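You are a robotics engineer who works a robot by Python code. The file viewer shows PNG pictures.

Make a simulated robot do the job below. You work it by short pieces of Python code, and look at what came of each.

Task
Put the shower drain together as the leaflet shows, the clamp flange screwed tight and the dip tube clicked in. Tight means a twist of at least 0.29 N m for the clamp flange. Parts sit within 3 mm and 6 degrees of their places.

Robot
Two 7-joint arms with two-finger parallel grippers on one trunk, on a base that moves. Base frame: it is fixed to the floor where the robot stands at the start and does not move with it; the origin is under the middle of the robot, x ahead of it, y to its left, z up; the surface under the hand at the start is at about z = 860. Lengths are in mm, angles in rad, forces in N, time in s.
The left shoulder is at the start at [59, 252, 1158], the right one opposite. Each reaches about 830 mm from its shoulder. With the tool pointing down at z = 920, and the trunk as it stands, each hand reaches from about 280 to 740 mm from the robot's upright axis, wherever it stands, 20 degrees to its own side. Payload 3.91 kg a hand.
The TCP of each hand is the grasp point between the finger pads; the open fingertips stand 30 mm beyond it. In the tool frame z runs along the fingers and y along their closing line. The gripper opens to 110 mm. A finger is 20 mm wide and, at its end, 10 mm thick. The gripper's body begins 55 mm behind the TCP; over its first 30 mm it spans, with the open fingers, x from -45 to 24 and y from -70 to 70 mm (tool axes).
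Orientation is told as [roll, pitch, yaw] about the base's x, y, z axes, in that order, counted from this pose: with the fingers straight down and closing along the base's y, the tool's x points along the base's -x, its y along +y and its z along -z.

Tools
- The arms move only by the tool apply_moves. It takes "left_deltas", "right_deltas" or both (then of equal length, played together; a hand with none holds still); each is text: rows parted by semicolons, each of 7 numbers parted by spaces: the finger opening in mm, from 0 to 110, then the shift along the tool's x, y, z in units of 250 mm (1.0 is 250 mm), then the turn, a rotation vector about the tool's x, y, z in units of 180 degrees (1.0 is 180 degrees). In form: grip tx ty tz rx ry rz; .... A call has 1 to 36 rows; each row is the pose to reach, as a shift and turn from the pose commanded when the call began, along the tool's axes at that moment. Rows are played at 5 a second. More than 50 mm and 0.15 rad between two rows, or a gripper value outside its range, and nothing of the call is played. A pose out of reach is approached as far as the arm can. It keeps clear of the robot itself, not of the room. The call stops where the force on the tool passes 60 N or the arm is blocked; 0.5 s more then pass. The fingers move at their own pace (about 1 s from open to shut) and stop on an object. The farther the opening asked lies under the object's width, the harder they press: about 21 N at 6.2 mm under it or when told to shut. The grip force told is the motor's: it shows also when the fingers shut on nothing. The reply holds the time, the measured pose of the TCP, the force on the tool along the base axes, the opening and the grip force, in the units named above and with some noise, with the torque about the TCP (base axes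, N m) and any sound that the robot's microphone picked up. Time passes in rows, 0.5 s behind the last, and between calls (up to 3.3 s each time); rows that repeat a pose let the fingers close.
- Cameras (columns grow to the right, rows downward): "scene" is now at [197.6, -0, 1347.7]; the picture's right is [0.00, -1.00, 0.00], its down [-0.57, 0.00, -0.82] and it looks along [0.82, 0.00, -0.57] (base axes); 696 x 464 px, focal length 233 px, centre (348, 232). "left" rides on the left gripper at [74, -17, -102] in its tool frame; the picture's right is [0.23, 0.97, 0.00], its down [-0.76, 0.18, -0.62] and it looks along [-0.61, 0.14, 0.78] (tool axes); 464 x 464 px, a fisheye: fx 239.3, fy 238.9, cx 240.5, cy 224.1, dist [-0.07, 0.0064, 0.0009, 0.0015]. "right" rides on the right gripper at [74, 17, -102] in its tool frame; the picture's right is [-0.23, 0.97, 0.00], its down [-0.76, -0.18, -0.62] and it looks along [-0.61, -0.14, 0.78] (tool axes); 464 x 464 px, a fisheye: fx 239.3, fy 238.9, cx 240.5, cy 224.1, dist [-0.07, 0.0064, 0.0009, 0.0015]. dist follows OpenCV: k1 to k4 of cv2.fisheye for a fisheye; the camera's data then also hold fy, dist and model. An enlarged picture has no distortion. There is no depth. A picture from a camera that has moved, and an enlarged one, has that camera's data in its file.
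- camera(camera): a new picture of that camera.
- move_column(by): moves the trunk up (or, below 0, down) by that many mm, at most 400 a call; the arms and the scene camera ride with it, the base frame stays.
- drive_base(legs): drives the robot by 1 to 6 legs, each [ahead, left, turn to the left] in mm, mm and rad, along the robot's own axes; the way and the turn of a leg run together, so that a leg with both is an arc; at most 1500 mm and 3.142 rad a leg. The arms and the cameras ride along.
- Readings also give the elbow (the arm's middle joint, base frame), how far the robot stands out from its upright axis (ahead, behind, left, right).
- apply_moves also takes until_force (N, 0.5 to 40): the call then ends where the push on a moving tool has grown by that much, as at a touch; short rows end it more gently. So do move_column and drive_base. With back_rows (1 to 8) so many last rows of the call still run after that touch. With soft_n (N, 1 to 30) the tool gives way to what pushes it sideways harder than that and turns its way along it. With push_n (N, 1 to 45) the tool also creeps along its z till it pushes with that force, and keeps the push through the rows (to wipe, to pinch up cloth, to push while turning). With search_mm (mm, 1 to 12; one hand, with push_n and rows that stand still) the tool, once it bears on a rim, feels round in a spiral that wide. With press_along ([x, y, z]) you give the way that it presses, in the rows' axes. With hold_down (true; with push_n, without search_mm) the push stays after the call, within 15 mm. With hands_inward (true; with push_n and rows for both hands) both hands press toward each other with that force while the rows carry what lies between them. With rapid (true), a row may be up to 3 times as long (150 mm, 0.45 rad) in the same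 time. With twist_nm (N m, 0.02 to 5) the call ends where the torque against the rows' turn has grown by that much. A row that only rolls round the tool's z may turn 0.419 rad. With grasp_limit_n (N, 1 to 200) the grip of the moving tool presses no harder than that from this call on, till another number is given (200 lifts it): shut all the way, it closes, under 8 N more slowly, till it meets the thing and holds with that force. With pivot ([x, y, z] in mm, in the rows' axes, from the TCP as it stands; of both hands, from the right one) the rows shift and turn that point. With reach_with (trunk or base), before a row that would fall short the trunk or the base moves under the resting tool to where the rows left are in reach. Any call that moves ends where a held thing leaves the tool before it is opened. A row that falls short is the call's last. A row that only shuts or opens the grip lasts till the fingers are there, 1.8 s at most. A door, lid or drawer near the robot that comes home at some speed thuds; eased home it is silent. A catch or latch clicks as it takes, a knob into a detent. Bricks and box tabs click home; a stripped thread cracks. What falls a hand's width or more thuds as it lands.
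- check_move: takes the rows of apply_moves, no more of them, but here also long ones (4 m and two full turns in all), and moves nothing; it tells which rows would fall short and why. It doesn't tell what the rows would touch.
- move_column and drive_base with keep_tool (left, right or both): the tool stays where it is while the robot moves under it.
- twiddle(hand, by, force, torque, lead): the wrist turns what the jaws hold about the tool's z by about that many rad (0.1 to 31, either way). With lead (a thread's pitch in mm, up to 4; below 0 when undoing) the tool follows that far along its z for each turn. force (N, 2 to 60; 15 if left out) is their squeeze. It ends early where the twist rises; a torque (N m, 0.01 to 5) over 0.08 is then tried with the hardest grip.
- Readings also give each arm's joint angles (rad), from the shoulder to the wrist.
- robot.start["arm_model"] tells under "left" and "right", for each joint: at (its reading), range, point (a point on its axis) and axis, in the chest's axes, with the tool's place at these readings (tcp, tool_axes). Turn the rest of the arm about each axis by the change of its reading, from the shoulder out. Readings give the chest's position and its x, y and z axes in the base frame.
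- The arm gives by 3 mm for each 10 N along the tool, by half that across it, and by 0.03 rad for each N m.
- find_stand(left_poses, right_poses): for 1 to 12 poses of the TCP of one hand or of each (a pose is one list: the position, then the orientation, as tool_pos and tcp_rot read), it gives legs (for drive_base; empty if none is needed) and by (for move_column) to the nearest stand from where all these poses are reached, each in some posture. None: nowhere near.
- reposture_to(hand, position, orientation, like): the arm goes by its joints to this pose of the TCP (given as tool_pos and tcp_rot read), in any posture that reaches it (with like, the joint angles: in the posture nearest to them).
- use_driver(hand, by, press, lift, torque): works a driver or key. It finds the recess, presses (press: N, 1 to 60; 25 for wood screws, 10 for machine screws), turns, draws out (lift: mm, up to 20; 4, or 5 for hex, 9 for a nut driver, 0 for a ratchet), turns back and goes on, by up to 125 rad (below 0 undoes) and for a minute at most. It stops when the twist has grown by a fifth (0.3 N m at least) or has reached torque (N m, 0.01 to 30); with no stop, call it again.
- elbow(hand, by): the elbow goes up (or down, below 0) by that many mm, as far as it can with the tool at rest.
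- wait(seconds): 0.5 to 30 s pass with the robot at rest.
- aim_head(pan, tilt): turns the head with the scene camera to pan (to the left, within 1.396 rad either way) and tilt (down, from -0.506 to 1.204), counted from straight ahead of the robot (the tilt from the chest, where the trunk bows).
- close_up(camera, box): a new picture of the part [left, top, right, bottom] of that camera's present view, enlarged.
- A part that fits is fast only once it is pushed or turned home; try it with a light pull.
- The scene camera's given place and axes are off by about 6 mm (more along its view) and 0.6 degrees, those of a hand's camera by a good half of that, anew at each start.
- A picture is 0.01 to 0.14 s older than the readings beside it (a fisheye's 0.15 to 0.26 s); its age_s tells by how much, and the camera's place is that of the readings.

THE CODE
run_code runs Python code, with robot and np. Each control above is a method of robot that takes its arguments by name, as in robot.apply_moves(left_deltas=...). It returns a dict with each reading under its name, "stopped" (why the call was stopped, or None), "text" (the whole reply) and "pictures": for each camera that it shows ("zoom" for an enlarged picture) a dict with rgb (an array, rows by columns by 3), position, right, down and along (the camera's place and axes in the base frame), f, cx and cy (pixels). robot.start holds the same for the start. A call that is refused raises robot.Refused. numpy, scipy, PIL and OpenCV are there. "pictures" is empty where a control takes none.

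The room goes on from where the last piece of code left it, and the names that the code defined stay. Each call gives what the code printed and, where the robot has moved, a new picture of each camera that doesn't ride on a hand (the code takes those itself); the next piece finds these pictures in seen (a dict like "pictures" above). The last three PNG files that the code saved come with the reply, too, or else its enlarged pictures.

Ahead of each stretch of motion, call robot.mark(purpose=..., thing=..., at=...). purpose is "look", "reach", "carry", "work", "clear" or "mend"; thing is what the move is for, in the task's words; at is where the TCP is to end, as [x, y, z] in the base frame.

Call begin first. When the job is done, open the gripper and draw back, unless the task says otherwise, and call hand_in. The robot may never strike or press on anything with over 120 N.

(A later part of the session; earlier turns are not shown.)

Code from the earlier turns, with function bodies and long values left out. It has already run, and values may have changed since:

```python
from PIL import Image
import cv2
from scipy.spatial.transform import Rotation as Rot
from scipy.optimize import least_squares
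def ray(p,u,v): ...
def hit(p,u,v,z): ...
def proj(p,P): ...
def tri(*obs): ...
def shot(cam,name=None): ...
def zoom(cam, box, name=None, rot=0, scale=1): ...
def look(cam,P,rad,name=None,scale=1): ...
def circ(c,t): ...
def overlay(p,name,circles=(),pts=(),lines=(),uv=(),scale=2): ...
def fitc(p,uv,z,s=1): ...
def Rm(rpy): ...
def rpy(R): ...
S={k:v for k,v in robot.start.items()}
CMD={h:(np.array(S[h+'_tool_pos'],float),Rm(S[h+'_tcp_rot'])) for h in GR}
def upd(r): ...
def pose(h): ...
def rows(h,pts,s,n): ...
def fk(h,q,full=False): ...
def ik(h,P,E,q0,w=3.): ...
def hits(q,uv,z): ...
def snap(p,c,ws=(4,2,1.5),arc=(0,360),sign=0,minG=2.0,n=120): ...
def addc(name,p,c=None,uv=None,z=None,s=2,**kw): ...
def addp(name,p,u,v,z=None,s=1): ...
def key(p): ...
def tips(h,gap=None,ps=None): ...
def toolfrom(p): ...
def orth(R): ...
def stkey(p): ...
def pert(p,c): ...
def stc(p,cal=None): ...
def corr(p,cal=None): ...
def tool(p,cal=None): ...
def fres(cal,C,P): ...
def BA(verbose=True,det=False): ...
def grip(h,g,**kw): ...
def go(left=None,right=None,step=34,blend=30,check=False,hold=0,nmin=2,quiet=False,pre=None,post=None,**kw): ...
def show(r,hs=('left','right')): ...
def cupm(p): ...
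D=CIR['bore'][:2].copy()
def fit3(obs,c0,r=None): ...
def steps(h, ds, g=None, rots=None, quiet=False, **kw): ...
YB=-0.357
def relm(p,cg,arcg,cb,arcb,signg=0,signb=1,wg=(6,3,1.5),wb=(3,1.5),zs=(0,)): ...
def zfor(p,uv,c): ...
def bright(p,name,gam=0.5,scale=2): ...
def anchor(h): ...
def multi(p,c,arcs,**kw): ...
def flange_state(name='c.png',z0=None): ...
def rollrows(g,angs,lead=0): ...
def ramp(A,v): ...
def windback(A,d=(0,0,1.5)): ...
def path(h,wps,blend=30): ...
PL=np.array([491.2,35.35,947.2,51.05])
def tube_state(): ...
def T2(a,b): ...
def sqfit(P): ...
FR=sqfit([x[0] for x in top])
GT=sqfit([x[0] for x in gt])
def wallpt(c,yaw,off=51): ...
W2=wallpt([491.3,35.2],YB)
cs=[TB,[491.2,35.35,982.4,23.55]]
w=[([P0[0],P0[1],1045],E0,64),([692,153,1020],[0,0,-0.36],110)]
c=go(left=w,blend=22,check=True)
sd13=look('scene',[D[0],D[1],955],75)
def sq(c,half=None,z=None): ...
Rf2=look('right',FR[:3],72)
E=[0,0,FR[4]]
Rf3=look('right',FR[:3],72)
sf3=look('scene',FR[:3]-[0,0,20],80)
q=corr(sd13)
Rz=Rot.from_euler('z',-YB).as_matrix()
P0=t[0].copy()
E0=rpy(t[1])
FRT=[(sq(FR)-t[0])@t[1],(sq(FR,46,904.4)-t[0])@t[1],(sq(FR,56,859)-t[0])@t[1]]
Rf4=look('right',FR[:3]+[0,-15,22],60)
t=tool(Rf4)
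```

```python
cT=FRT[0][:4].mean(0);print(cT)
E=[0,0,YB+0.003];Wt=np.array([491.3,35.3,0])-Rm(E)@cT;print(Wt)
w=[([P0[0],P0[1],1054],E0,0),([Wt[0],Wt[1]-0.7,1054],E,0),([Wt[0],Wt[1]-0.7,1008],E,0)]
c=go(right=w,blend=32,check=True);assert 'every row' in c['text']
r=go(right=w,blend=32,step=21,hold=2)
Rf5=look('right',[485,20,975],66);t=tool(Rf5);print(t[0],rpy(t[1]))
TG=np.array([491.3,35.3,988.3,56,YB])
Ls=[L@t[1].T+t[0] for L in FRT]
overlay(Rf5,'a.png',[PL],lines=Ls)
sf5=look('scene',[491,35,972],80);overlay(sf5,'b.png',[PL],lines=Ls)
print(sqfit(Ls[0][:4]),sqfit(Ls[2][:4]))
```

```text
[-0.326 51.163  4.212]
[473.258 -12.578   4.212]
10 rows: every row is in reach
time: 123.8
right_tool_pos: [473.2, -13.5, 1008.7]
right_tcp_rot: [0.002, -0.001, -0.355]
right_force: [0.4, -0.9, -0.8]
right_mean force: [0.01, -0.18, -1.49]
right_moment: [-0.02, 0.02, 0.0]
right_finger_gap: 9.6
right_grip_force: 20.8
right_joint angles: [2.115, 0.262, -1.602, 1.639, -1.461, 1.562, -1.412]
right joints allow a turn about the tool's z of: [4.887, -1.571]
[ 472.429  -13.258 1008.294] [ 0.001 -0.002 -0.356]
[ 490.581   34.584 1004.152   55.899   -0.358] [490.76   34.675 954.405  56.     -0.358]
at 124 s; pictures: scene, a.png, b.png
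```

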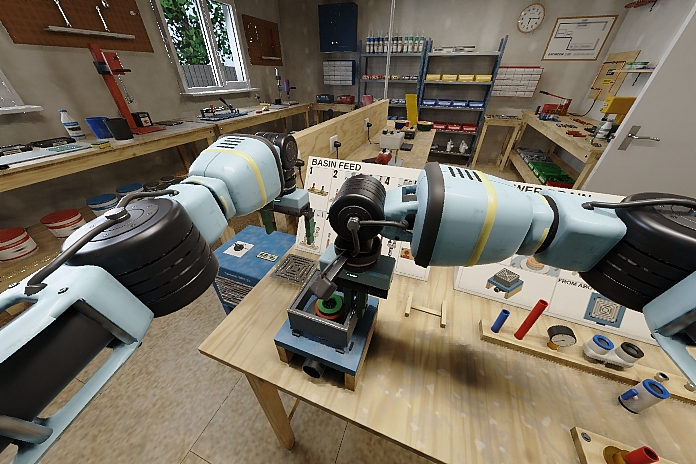

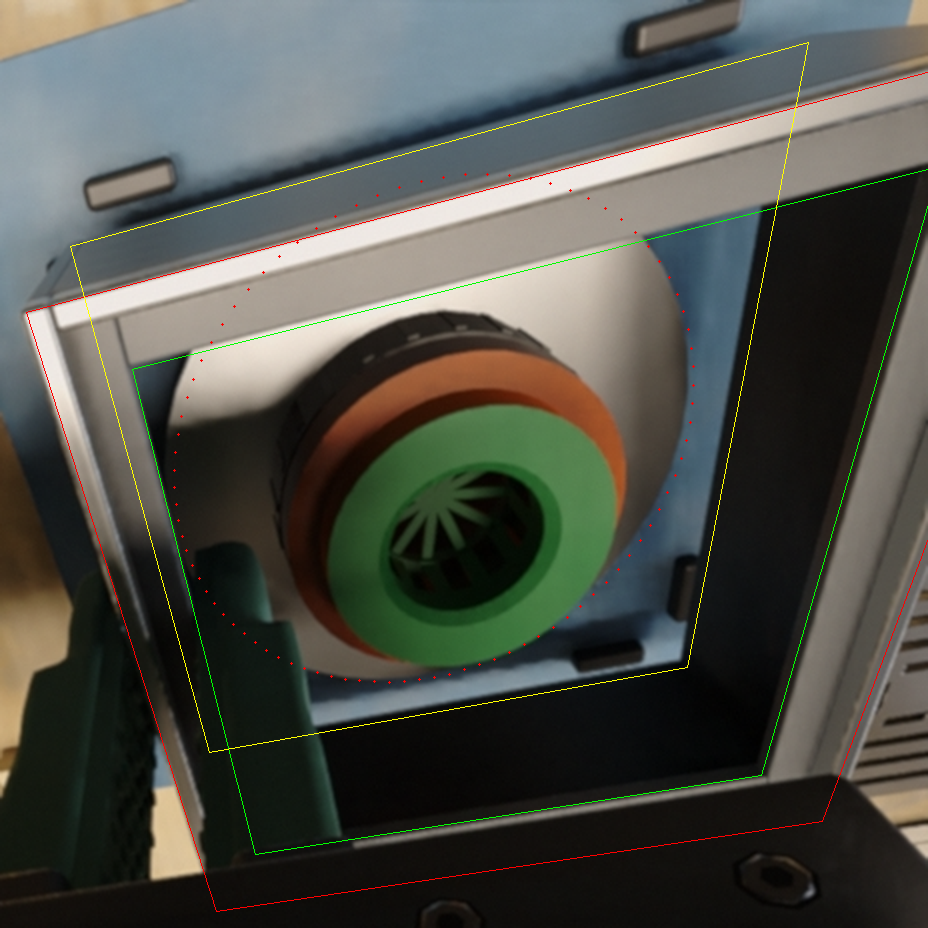

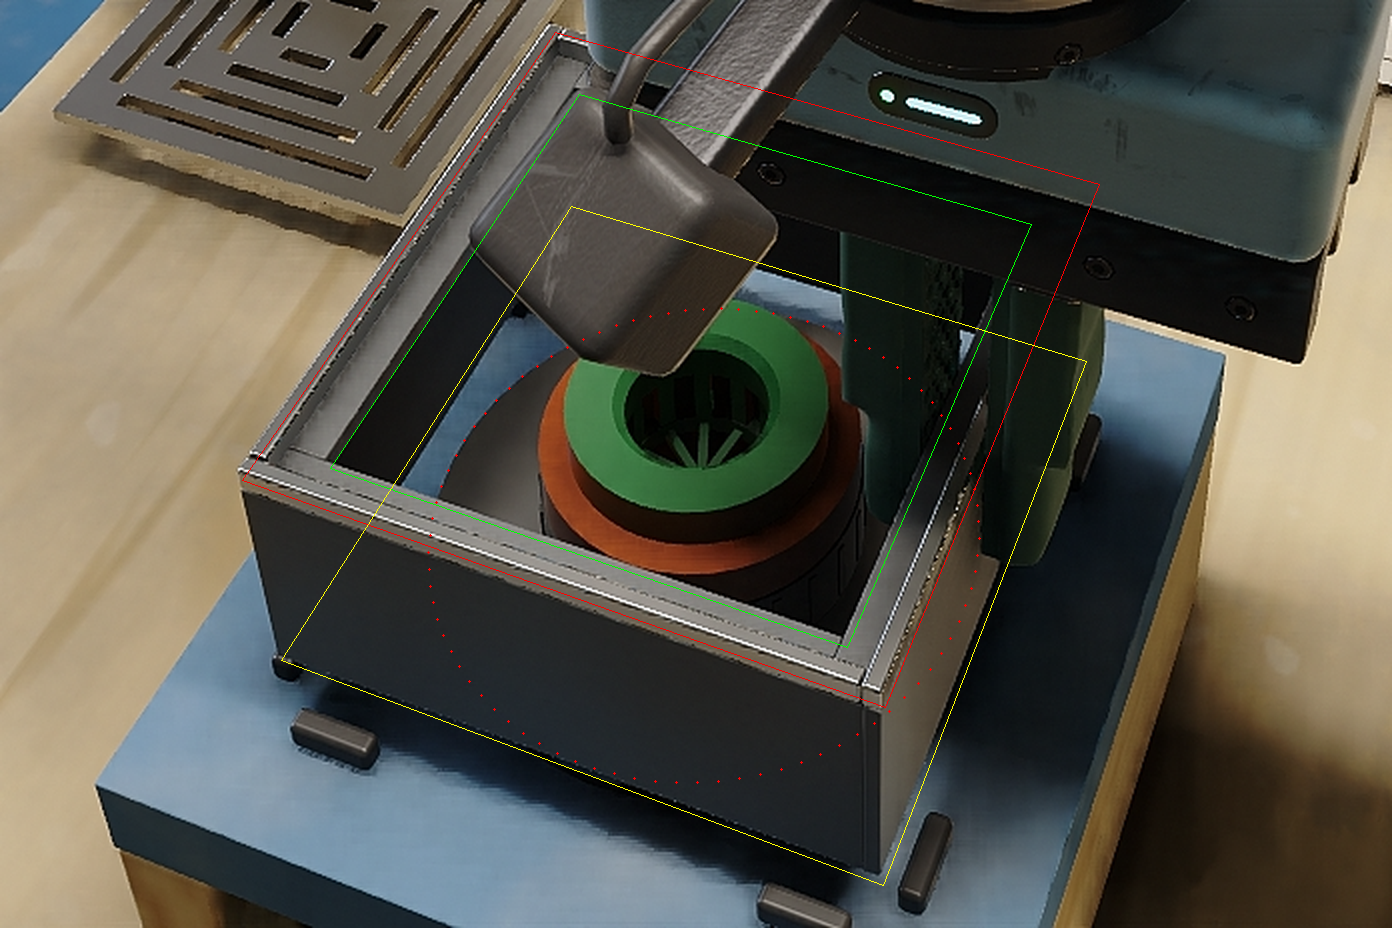

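```python
SVt=np.array([491.6,35.7,982.4,23.55])
a=snap(Rf5,SVt,ws=(8,3,1.5),sign=-1);sv,e=fit3([(Rf5,a[1])],a[0],23.56);print('sieve by right',sv,e,a[0])
uv=multi(Rf5,PL,[(60,130),(225,250),(-45,-20)],ws=(6,3,1.5));print('plate by right',fit3([(Rf5,uv)],PL,51.05),fitc(Rf5,uv,PL[2]))
print('sieve by scene',snap(sf5,SVt,ws=(3,1.5),arc=(80,330))[0])
def posefit(obs):
    def f(x):
        res=[]
        for p,P,uv in obs:
            X=Rot.from_rotvec(x[3:]).apply(P-[491,35,955])+[491,35,955]+x[:3];o,d=ray(corr(p),uv[0]/2,uv[1]/2);res+=list(np.cross(d,X-o)/0.3)
        return np.r_[res,x[2]/1.,x[3:]/0.005]
    r=least_squares(f,np.zeros(6));return r.x,r.cost
print(posefit([(sf5,Ls[0][0],(551,26)),(sf5,Ls[0][3],(237,472)),(sf5,Ls[0][2],(882,694)),(sf5,Ls[2][2],(879,874)),(sf5,Ls[2][3],(277,654)),(sf5,Ls[1][3],(329,457)),(sf5,Ls[1][2],(841,637))]))
```

```text
sieve by right [489.018  34.895 983.371  23.56 ] 0.06 [489.623  34.954 982.4    23.744]
Traceback (most recent call last):
  File "code71", line 4, in <module>
    uv=multi(Rf5,PL,[(60,130),(225,250),(-45,-20)],ws=(6,3,1.5));print('plate by right',fit3([(Rf5,uv)],PL,51.05),fitc(Rf5,uv,PL[2]))
  File "code46", line 5, in multi
    def multi(p,c,arcs,**kw): return np.concatenate([snap(p,c,arc=a,**kw)[1] for a in arcs])
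                                                     ~~~~^^^^^^^^^^^^^^^^
  File "code17", line 21, in snap
    out=np.array(out);P=hits(q,out,c[2])
                        ~~~~^^^^^^^^^^^^
  File "code17", line 4, in hits
    d=np.outer((uv[:,0]-q['cx'])/q['f'],q['right'])+np.outer((uv[:,1]-q['cy'])/q['f'],q['down'])+q['along']
                ~~^^^^^
IndexError: too many indices for array: array is 1-dimensional, but 2 were indexed
at 124 s; pictures: none, as the robot has not moved
```

```python
uv=[(648,238),(678,300),(688,380),(675,460),(640,535),(192,352),(175,395),(166,440),(335,672),(370,677)]
print('plate by right',fitc(Rf5,uv,PL[2],2),fit3([(Rf5,np.array(uv)/2)],PL,51.05))
print('sieve by scene',snap(sf5,SVt,ws=(3,1.5),arc=(80,330))[0])
def posefit(obs):
    def f(x):
        res=[]
        for p,P,uv in obs:
            X=Rot.from_rotvec(x[3:]).apply(P-[491,35,955])+[491,35,955]+x[:3];o,d=ray(corr(p),uv[0]/2,uv[1]/2);res+=list(np.cross(d,X-o)/0.3)
        return np.r_[res,x[2]/1.,x[3:]/0.005]
    r=least_squares(f,np.zeros(6));return r.x,r.cost
print(posefit([(sf5,Ls[0][0],(551,26)),(sf5,Ls[0][3],(237,472)),(sf5,Ls[0][2],(882,694)),(sf5,Ls[2][2],(879,874)),(sf5,Ls[2][3],(277,654)),(sf5,Ls[1][3],(329,457)),(sf5,Ls[1][2],(841,637))]))
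```

```text
plate by right (array([488.943,  34.987, 947.2  ,  51.297]), 0.34) (array([488.563,  34.95 , 947.977,  51.05 ]), 0.34)
sieve by scene [491.678  35.735 982.4    23.572]
(array([1.526, 0.943, 0.281, 0.001, 0.002, 0.002]), np.float64(3.612865530417596))
at 124 s; pictures: none, as the robot has not moved
```

```python
zs=[1,3,5.5,8,10,12,13.5,15,16.2,17.4,18.6,19.8,21,22]
r=steps('right',[[-1.4*min(1,z/3),-0.2*min(1,z/3),-z] for z in zs],until_force=5)
sf6=look('scene',[491,35,960],80);overlay(sf6,'b.png',[PL],lines=[sq(TG),sq(TG,56,938.3)])
bright(look('right',[450,30,945],55),'a.png',0.8)
```

```text
time: 126.6
right_tool_pos: [472.8, -14.4, 993.5]
right_tcp_rot: [0.002, 0.001, -0.355]
right_force: [0.1, 0.2, 0.1]
right_moment: [-0.03, 0.14, -0.03]
right_finger_gap: 9.6
right_grip_force: 21.5
right_joint angles: [2.091, 0.264, -1.616, 1.649, -1.484, 1.541, -1.407]
right joints allow a turn about the tool's z of: [4.363, -1.571]
stopped in row 11 (right hand): the force on the tool changed by as much as was asked; the commanded pose now lies on the row's line, as far along as the tool got
at 127 s; pictures: scene, b.png, a.png
```

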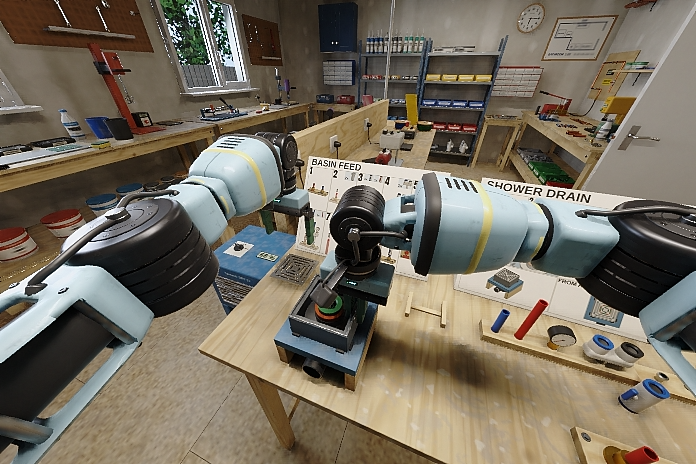

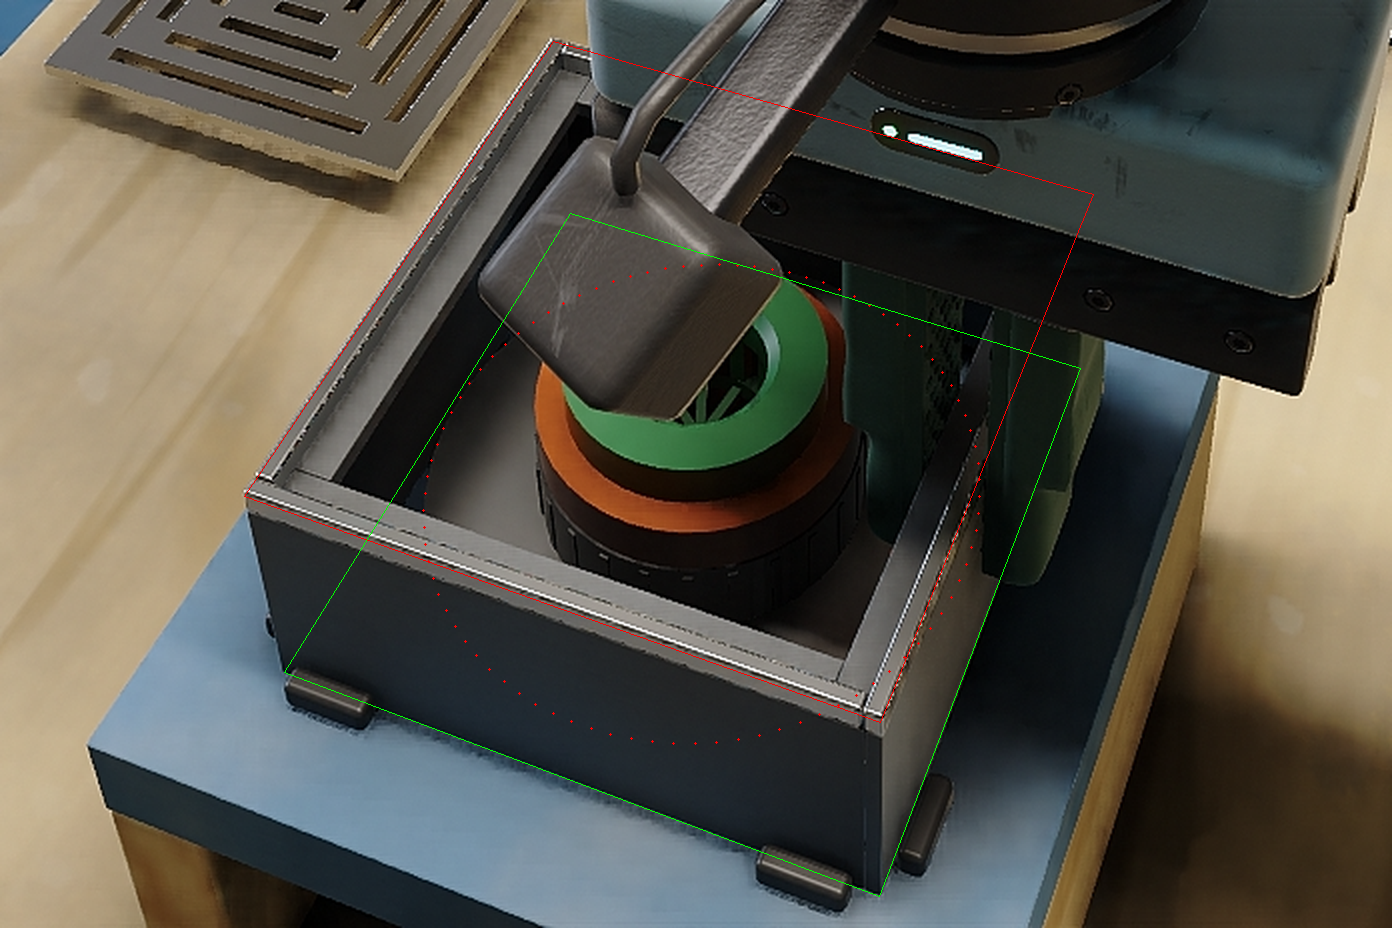

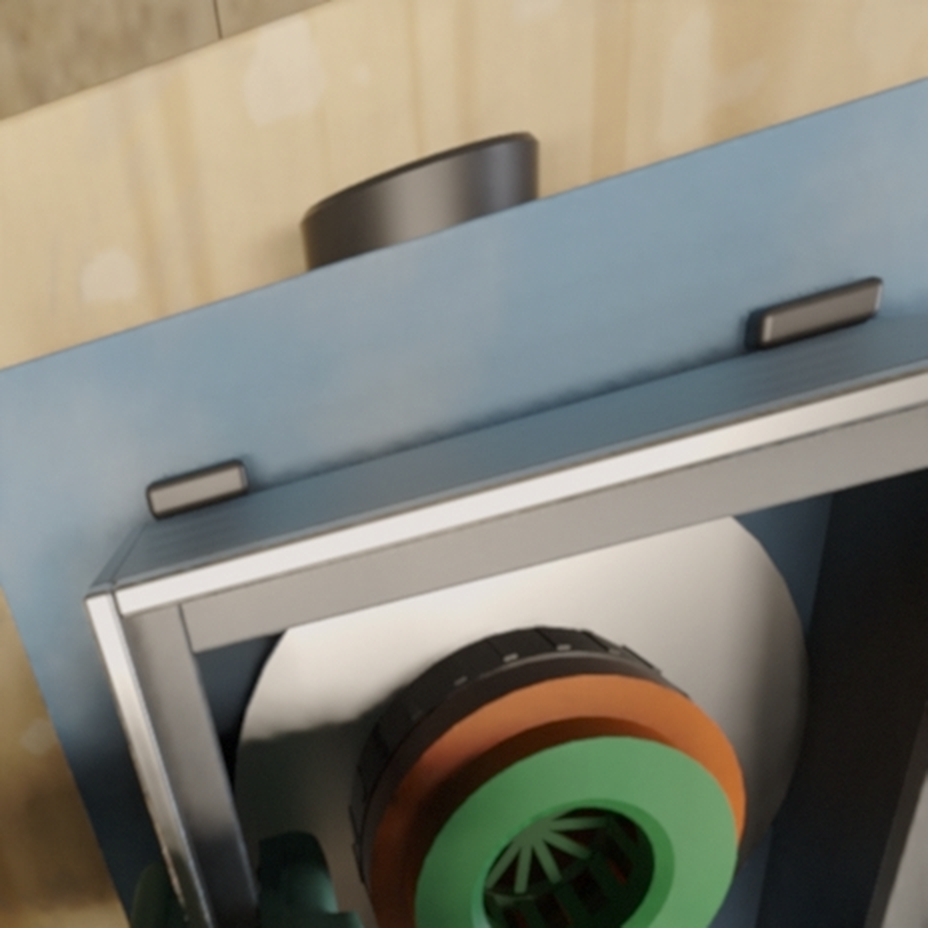

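```python
P0=CMD['right'][0].copy();E0=rpy(CMD['right'][1])
robot.mark(purpose='clear',thing='frame',at=[440,-200,1100])
r=grip('right',16);print(S['right_finger_gap'],S['right_force'])
r=go(right=[([P0[0],P0[1],1065],E0,16),([440,-200,1100],[0,0,-0.1],16)],blend=30,step=26)
sf7=look('scene',[491,35,965],80);overlay(sf7,'b.png',[SVt],lines=[sq(TG),sq(TG,46,984),sq(TG,56,938.3)])
anchor('left')
go(left=[([695,151.6,905],[0,0,-0.36],110)],check=True)
print(robot.find_stand(left_poses=[[700,151.6,903,0,0,-0.36],[700,151.6,1040,0,0,-0.36],[491,35,1040,0,0,-0.36]])['text'])
print(S['left_elbow'],S['right_elbow'],S['stands out'])
```

```text
15.8 [-0.5, 0.4, -1.0]
time: 129.9
right_tool_pos: [439.9, -199.8, 1100.9]
right_tcp_rot: [-0.004, -0.002, -0.097]
right_force: [0.2, -0.1, -0.5]
right_moment: [-0.04, 0.01, 0.0]
right_finger_gap: 15.8
right_grip_force: 0.0
right_joint angles: [2.224, 0.794, -1.443, 1.963, -1.314, 1.775, -1.838]
right joints allow a turn about the tool's z of: [5.061, -1.222]
4 rows: left hand would fall short: row 4 (row 4: the arm is stretched; short by 23.0 mm and 0.0 rad; the last pose is in reach with the trunk moved by -50.0 mm; with reach_with the robot looks for a place from which the rows are in reach)
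legs: [[150.0, 0.0, 0.0]]
by: 0.0
[384.7, 203.2, 1184.5] [303.8, -468.3, 1220.1] [739.0, 282.0, 310.0, 535.0]
at 130 s; pictures: scene, b.png
```

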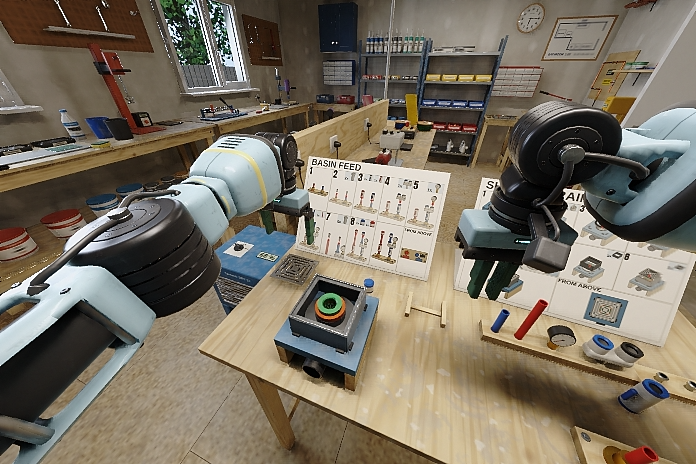

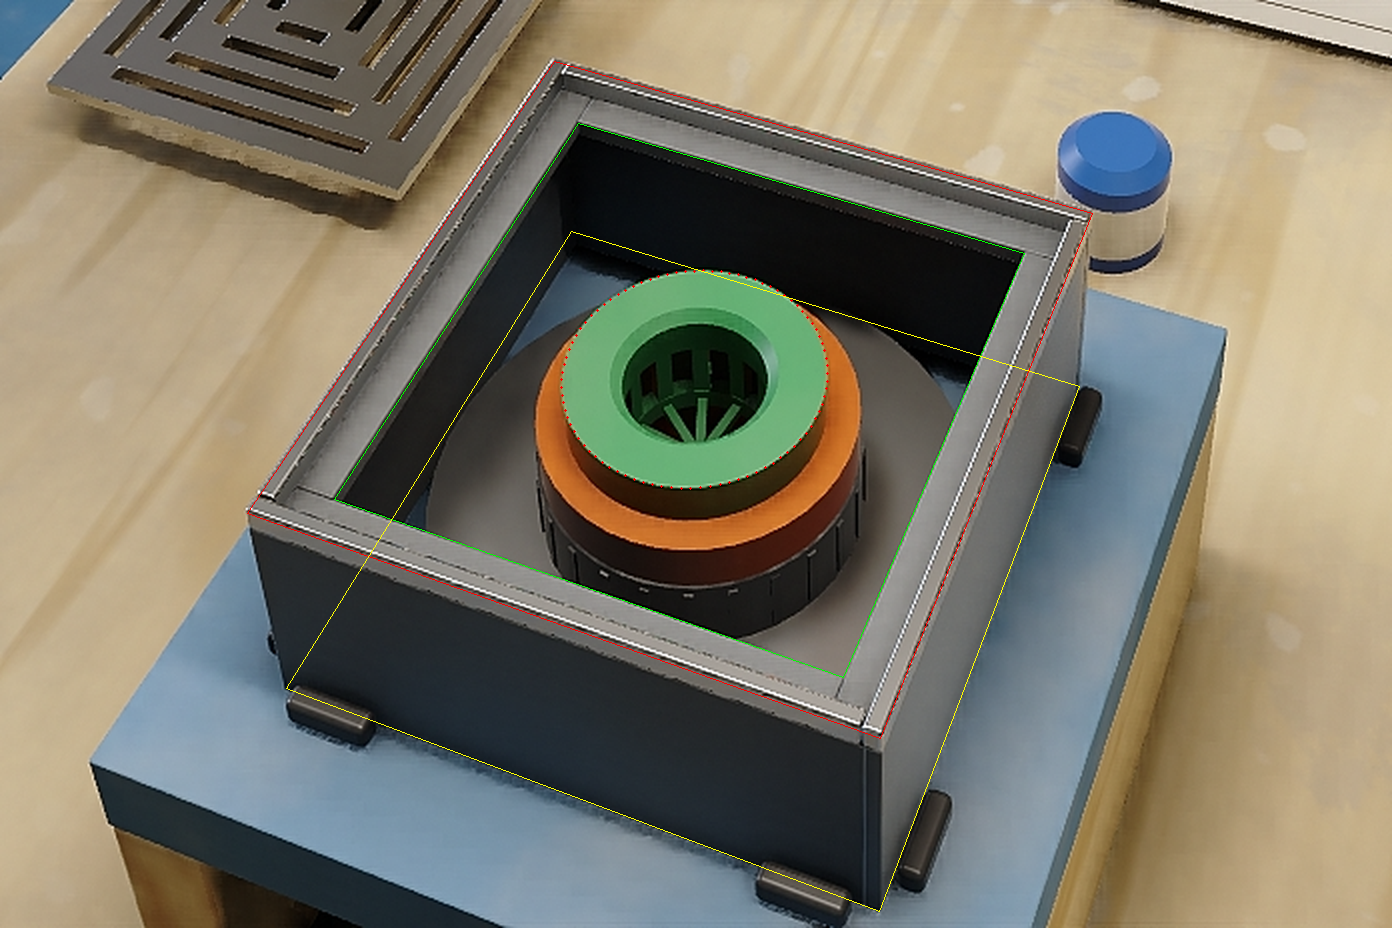

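```python
robot.mark(purpose='reach',thing='grate',at=[695,151.6,906])
r=upd(robot.move_column(by=-70));print(r['text'])
anchor('left');anchor('right')
go(left=[([695,151.6,904],[0,0,-0.36],110),([695,151.6,1040],[0,0,-0.36],110),([491,35,1040],[0,0,-0.36],110),([491,35,1015],[0,0,-0.36],110)],check=True,blend=1)
Lg3=look('left',GT[:3],75);t=tool(Lg3);print(t[0],rpy(t[1]))
overlay(Lg3,'a.png',lines=[sq(GT)],pts=tips('left',ps=t))
```

```text
time: 131.3
left_tool_pos: [691.2, 151.9, 952.8]
left_tcp_rot: [0.0, 0.002, -0.363]
left_force: [0.0, -0.8, -1.4]
left_moment: [0.02, 0.01, 0.05]
left_finger_gap: 109.9
left_grip_force: 0.1
left_joint angles: [1.977, 0.033, -0.737, 0.604, 0.78, -1.888, 0.017]
left_elbow: [405.4, 244.7, 1068.7]
right_tool_pos: [440.1, -198.5, 1030.7]
right_tcp_rot: [0.003, -0.003, -0.099]
right_force: [0.0, -0.3, 0.2]
right_moment: [0.0, -0.02, 0.0]
right_finger_gap: 15.8
right_grip_force: 0.0
right_joint angles: [2.04, 0.74, -1.059, 2.014, -1.408, 2.011, -1.745]
right_elbow: [338.3, -455.4, 1085.0]
trunk travel left (down, up): [-352.0, 163.0]
robot x, y, heading: [3.4, 0.8, -0.002]
stands out: [739.0, 306.0, 321.0, 532.0]
chest position: [55.8, -0.3, 1097.3]
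chest axes: [[0.8604, 0.0, -0.5095], [0.0, 1.0, 0.0], [0.5095, 0.0, 0.8604]]
head pan, tilt: [0.0, 0.602]
14 rows: every row is in reach
[691.247 153.694 951.139] [ 0.002  0.003 -0.362]
at 131 s; pictures: scene, a.png
```

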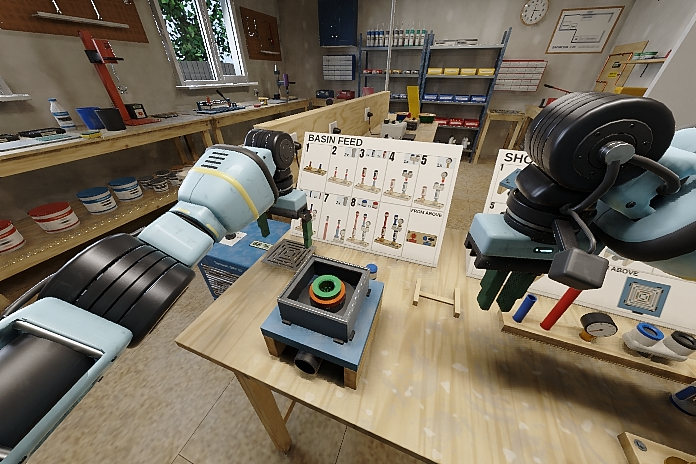

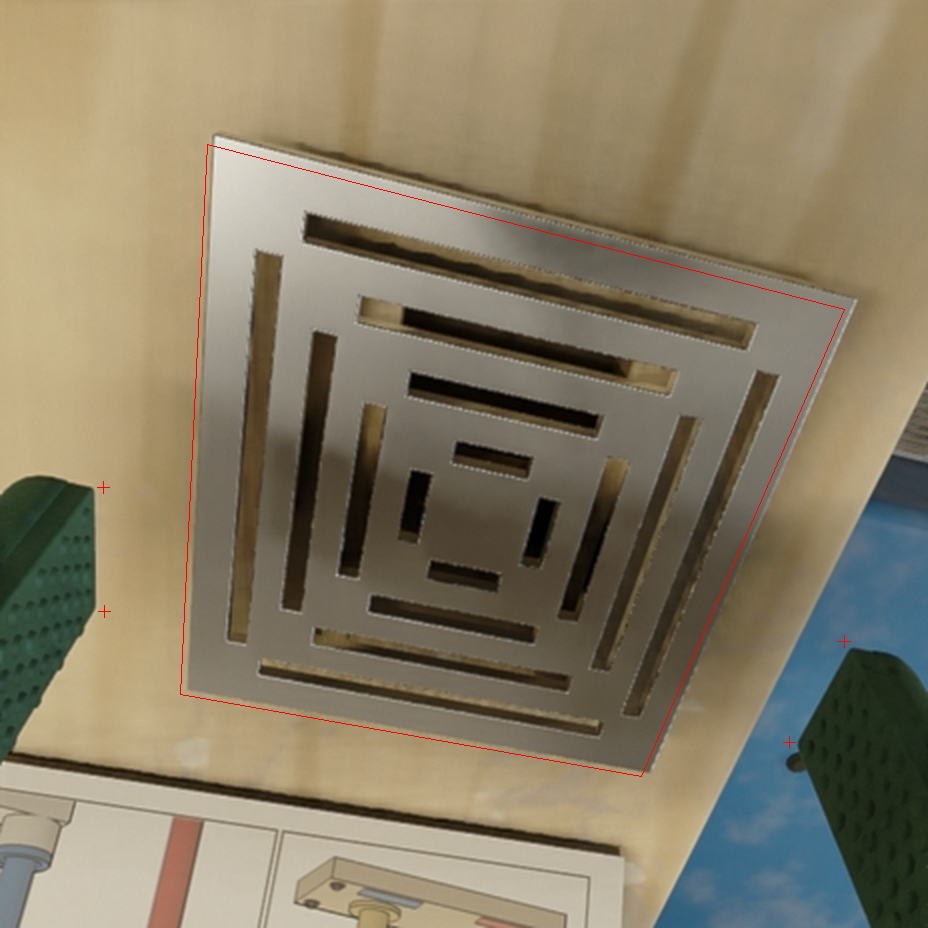

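```python
def sqpic(p,uv,half,z0,s=2):
    q=corr(p)
    f=lambda z:sqfit([hit(q,u/s,v/s,z[0]) for u,v in uv])[3]-half
    z=least_squares(f,[z0]).x[0];return sqfit([hit(q,u/s,v/s,z) for u,v in uv])
g=sqpic(Lg3,[(649,773),(188,690),(215,135),(858,300)],51.45,879);print(g,t[1].T@(g[:3]-t[0]))
CMD['left']=t;E=[0,0,g[4]]
r=go(left=[([g[0],g[1],g[2]+50],E,110),([g[0],g[1],g[2]+37],E,110)],step=12,hold=2)
Lg4=look('left',GT[:3],72);t=tool(Lg4);print(t[0],rpy(t[1]),S['left_elbow'])
overlay(Lg4,'a.png',lines=[sq(g)],pts=tips('left',ps=t))
sg4=look('scene',GT[:3],70);overlay(sg4,'b.png',lines=[sq(GT)],pts=tips('left',ps=t))
```

```text
[694.071 153.342 878.678  51.45   -0.359] [-2.954  0.538 72.455]
time: 132.3
left_tool_pos: [691.6, 152.6, 916.0]
left_tcp_rot: [0.004, -0.006, -0.363]
left_force: [0.3, 0.0, 0.2]
left_mean force: [0.11, 0.45, -0.43]
left_moment: [-0.01, -0.02, 0.02]
left_finger_gap: 109.9
left_grip_force: 0.0
left_joint angles: [1.913, 0.042, -0.744, 0.625, 0.764, -1.833, 0.021]
left joints allow a turn about the tool's z of: [2.967, -3.142]
[693.979 152.245 914.18 ] [ 0.002 -0.006 -0.361] [404.2, 242.4, 1043.2]
at 132 s; pictures: scene, a.png, b.png
```

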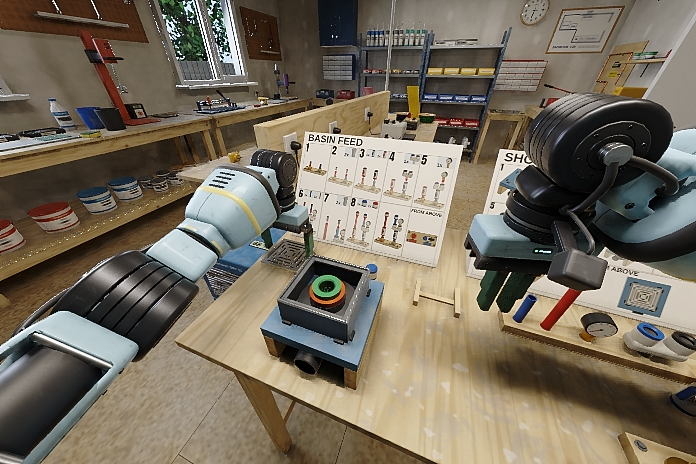

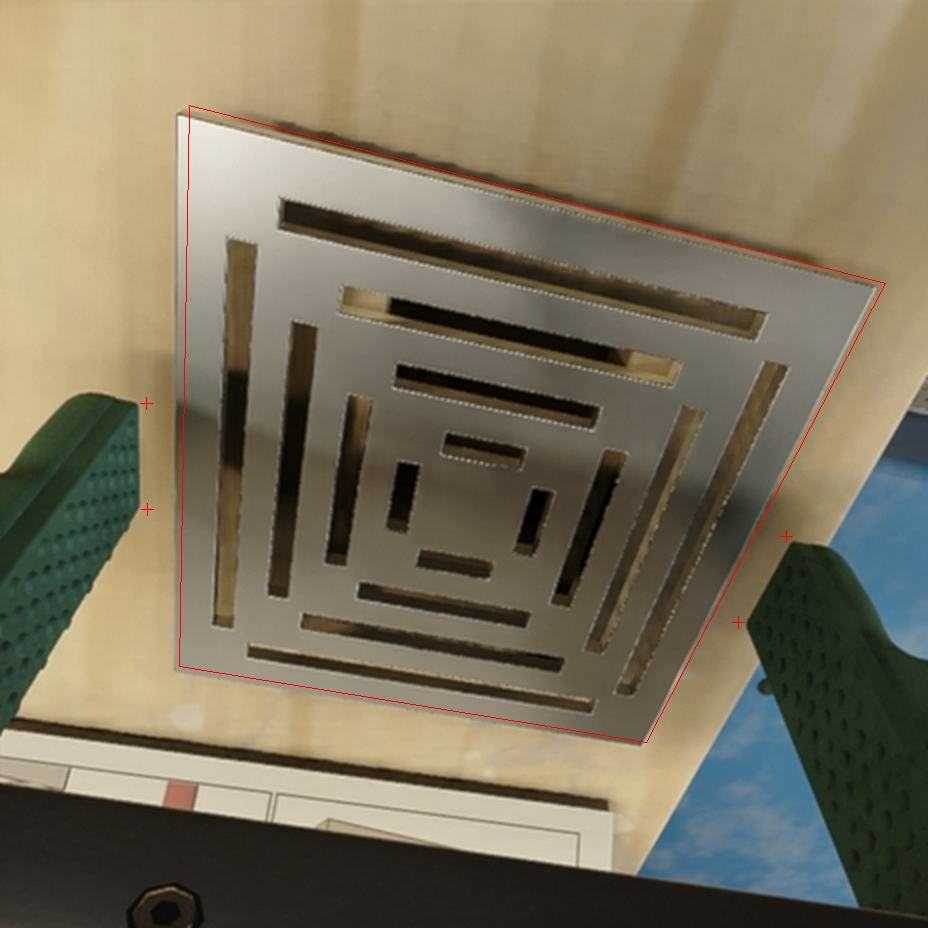

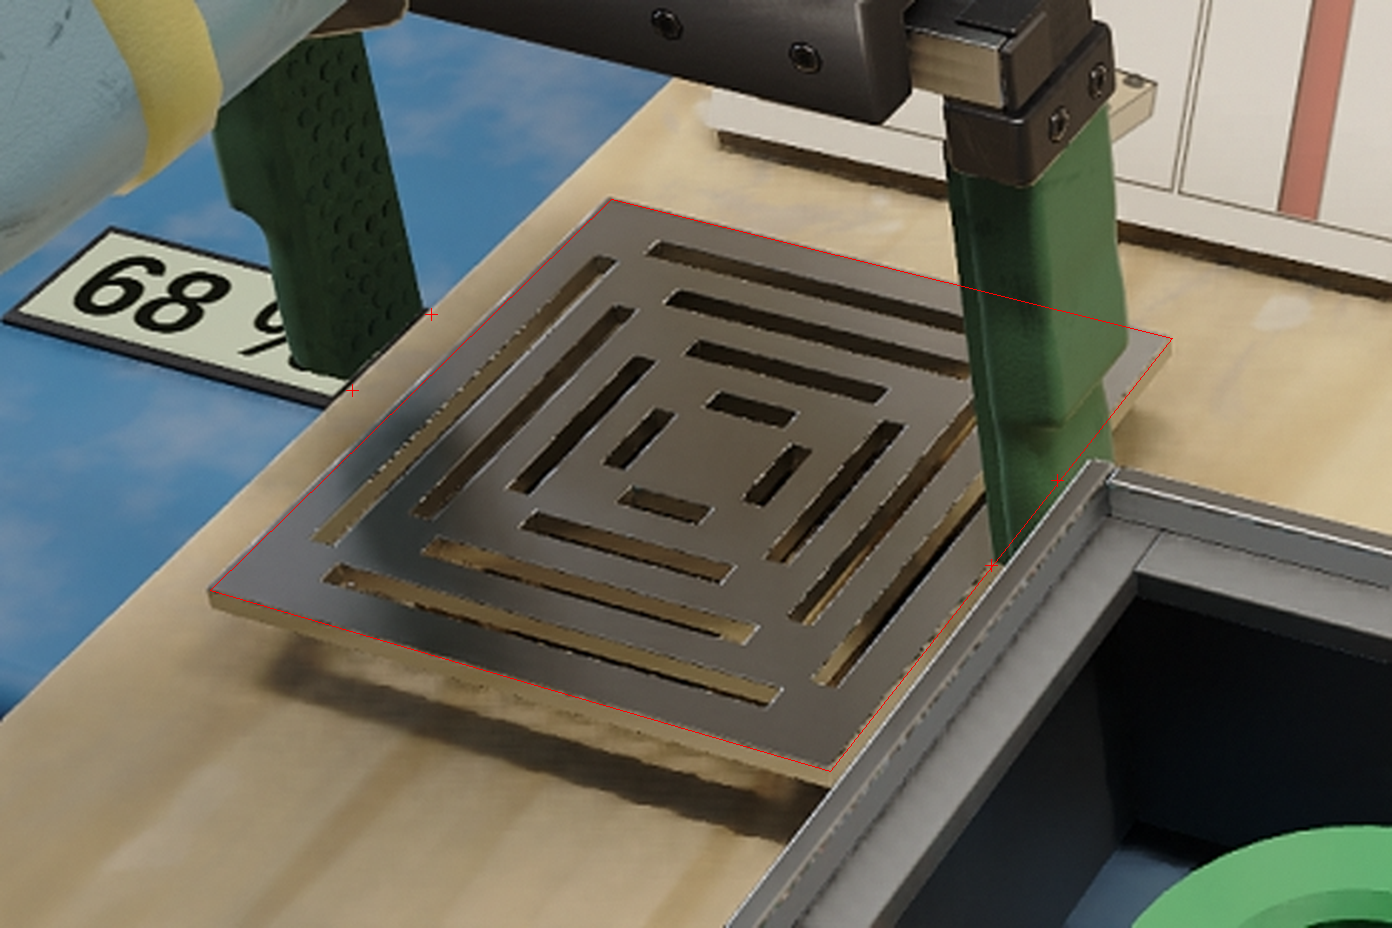

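```python
g=sqpic(Lg4,[(642,745),(174,670),(178,114),(878,288)],51.45,879);gt_=t[1].T@(g[:3]-t[0]);print(g,gt_)
d=g[:3]+[0,0,27.0]-t[0];rv=np.array([-0.002,0.004,g[4]-rpy(t[1])[2]]);print(d,rv)
r=steps('left',[d*[1,1,0.4],d*[1,1,0.8],d,d],g=[110,110,110,90],rots=[rv]*4)
Lg5=look('left',GT[:3],72);t=tool(Lg5);print(t[0],rpy(t[1]),t[1].T@(g[:3]-t[0]))
overlay(Lg5,'a.png',lines=[sq(g)],pts=tips('left',ps=t))
sg5=look('scene',[713,200,880],30);overlay(sg5,'b.png',pts=tips('left',ps=t))
```

```text
[694.516 152.001 879.047  51.45   -0.356] [-0.376 -0.103 35.136]
[ 0.537 -0.243 -8.133] [-0.002  0.004  0.005]
time: 133.6
left_tool_pos: [694.9, 150.6, 908.2]
left_tcp_rot: [0.0, 0.005, -0.354]
left_force: [0.0, -0.8, 0.1]
left_moment: [-0.09, -0.04, 0.0]
left_finger_gap: 102.7
left_grip_force: 20.8
left_joint angles: [1.915, 0.026, -0.745, 0.583, 0.759, -1.813, 0.016]
left joints allow a turn about the tool's z of: [2.967, -3.142]
[695.395 151.849 907.105] [ 0.     0.001 -0.353] [ 0.84  -0.169 28.059]
at 134 s; pictures: scene, a.png, b.png
```

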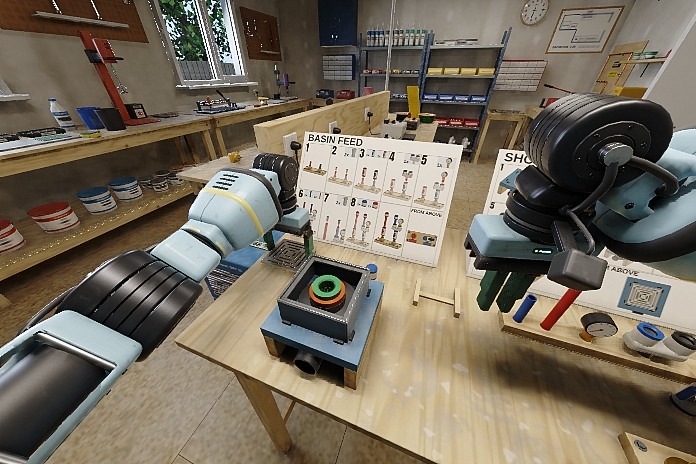

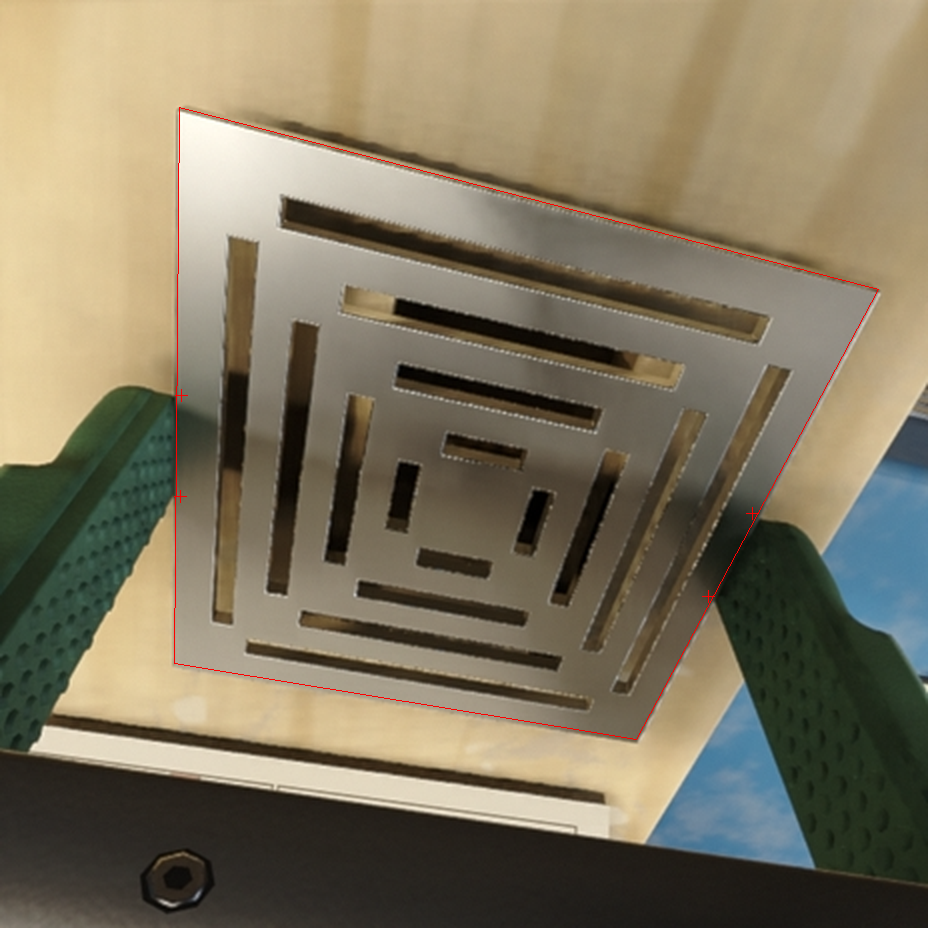

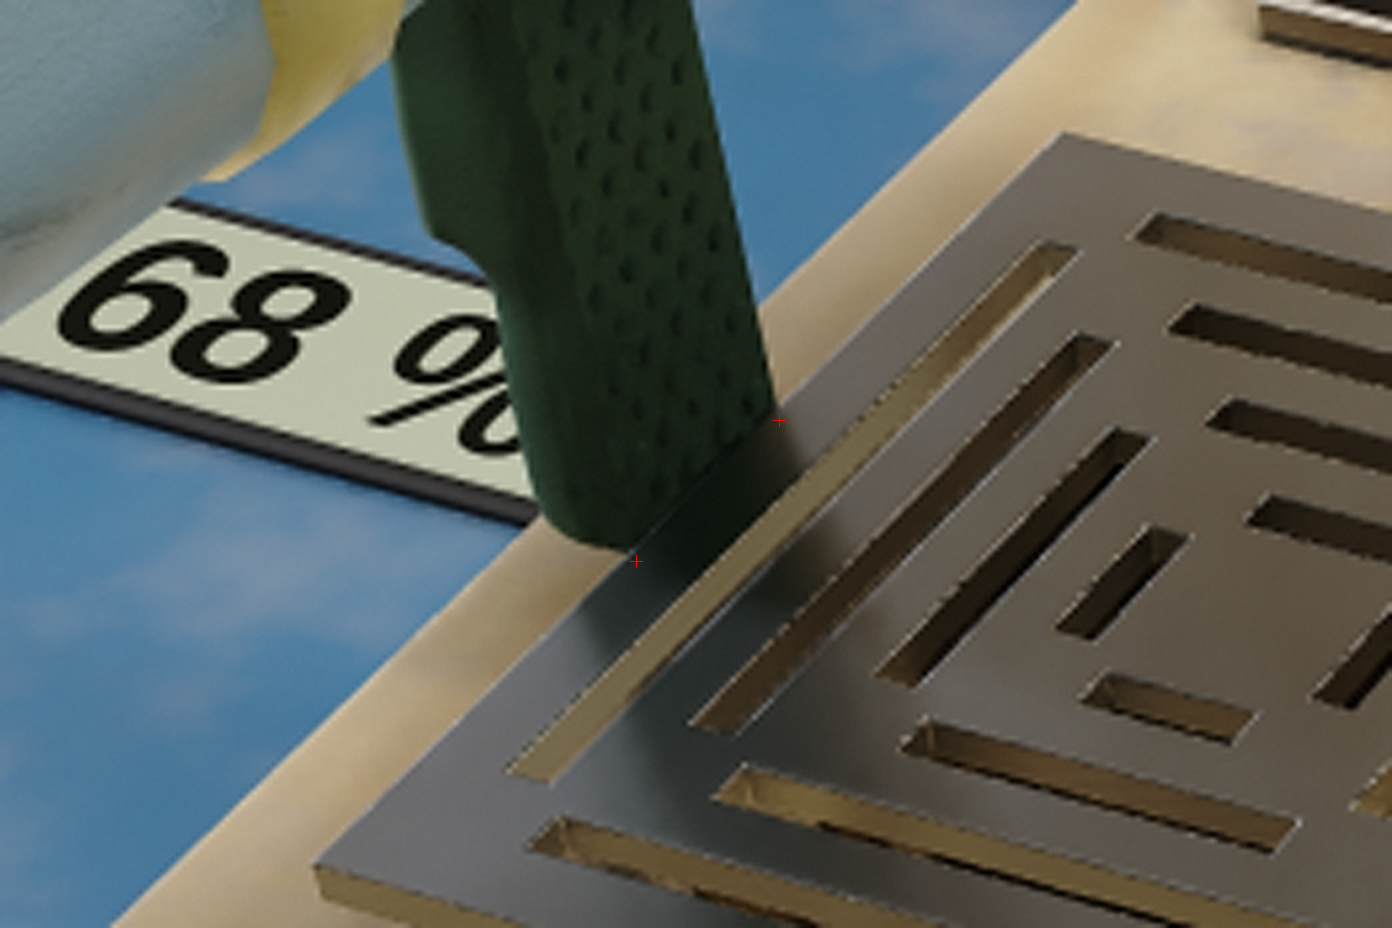

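```python
pa=zoom('left',[150,90,330,260])
robot.mark(purpose='carry',thing='grate',at=[491,35,1018])
r=steps('left',[[0,0,z] for z in (1.5,4,6,6,6,6)])
pb=zoom('left',[150,90,330,260])
A=cv2.cvtColor(pa['rgb'],cv2.COLOR_RGB2GRAY);B=cv2.cvtColor(pb['rgb'],cv2.COLOR_RGB2GRAY)
m=np.zeros_like(A);cv2.fillPoly(m,[proj(corr(pa),sq(g,44)).astype(np.int32)],255)
p0=cv2.goodFeaturesToTrack(A,40,0.05,12,mask=m);p1,s_,_=cv2.calcOpticalFlowPyrLK(A,B,p0,None,winSize=(11,11),maxLevel=1)
dd=(p1-p0)[:,0];print(np.median(dd,0),dd.std(0))
Image.fromarray(np.hstack([pa['rgb'],pb['rgb']])).save('a.png')
```

```text
time: 135.1
left_tool_pos: [695.7, 151.5, 913.0]
left_tcp_rot: [0.0, 0.005, -0.354]
left_force: [-0.7, -0.2, -2.1]
left_mean force: [0.16, 0.26, -2.51]
left_moment: [0.02, 0.02, 0.01]
left_finger_gap: 102.7
left_grip_force: 20.9
left_joint angles: [1.927, 0.024, -0.742, 0.574, 0.759, -1.819, 0.01]
left joints allow a turn about the tool's z of: [2.967, -3.142]
[0.172 0.08 ] [9.801 4.673]
at 135 s; pictures: scene, a.png
```

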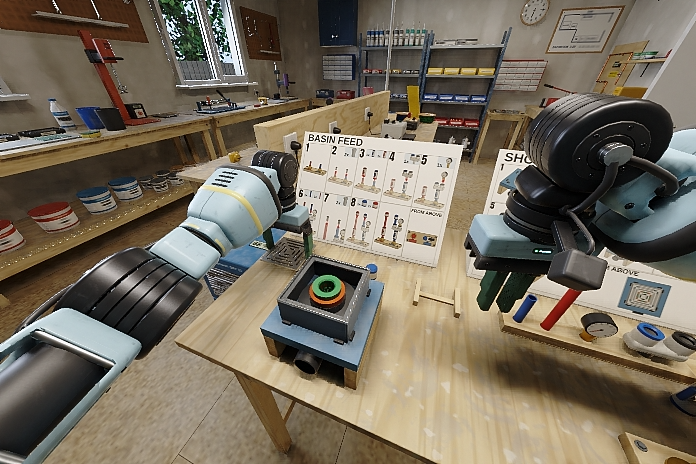

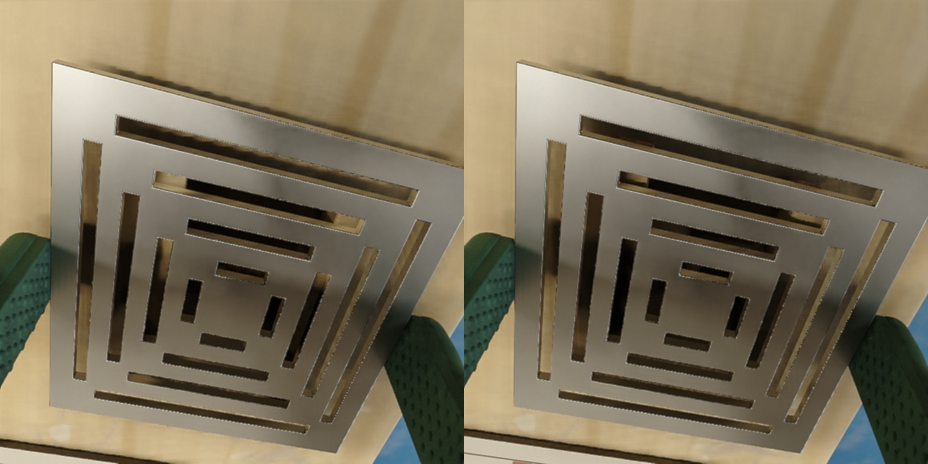

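```python
GTT=(sq(g)-t[0])@t[1]
t=tool(shot('left'));CMD['left']=t;P0=t[0].copy();E=[0,0,-0.355]
w=[([P0[0]-3,P0[1],1042],rpy(t[1]),90),([491.8,34.8,1042],E,90),([491.8,34.8,1027],E,90)]
c=go(left=w,blend=38,check=True);assert 'every row' in c['text']
r=go(left=w,blend=38,step=18,hold=2)
Lg6=look('left',[491,35,992],76);t=tool(Lg6);print(t[0],rpy(t[1]),S['left_elbow'])
Lq=GTT@t[1].T+t[0];print(sqfit(Lq[:4]))
overlay(Lg6,'a.png',lines=[Lq,sq(TG)])
sg6=look('scene',[491,35,980],72);overlay(sg6,'b.png',lines=[Lq,sq(TG)])
try:
    Rg6=look('right',[480,10,990],50);overlay(Rg6,'c.png',lines=[Lq,sq(TG)])
except Exception as e: print(e)
```

```text
11 rows: every row is in reach
time: 139.5
left_tool_pos: [489.9, 35.6, 1027.9]
left_tcp_rot: [-0.002, -0.006, -0.354]
left_force: [0.2, 0.4, -3.0]
left_mean force: [-0.03, 0.3, -2.36]
left_moment: [0.0, 0.02, -0.03]
left_finger_gap: 102.7
left_grip_force: 21.2
left_joint angles: [2.307, 0.305, -1.438, 1.614, 1.772, -1.747, 0.986]
left joints allow a turn about the tool's z of: [4.014, -2.094]
[ 489.706   37.999 1027.2  ] [-0.002 -0.006 -0.353] [392.5, 324.2, 1158.0]
[488.994  38.022 999.137  51.449  -0.356]
at 140 s; pictures: scene, a.png, b.png, c.png
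```

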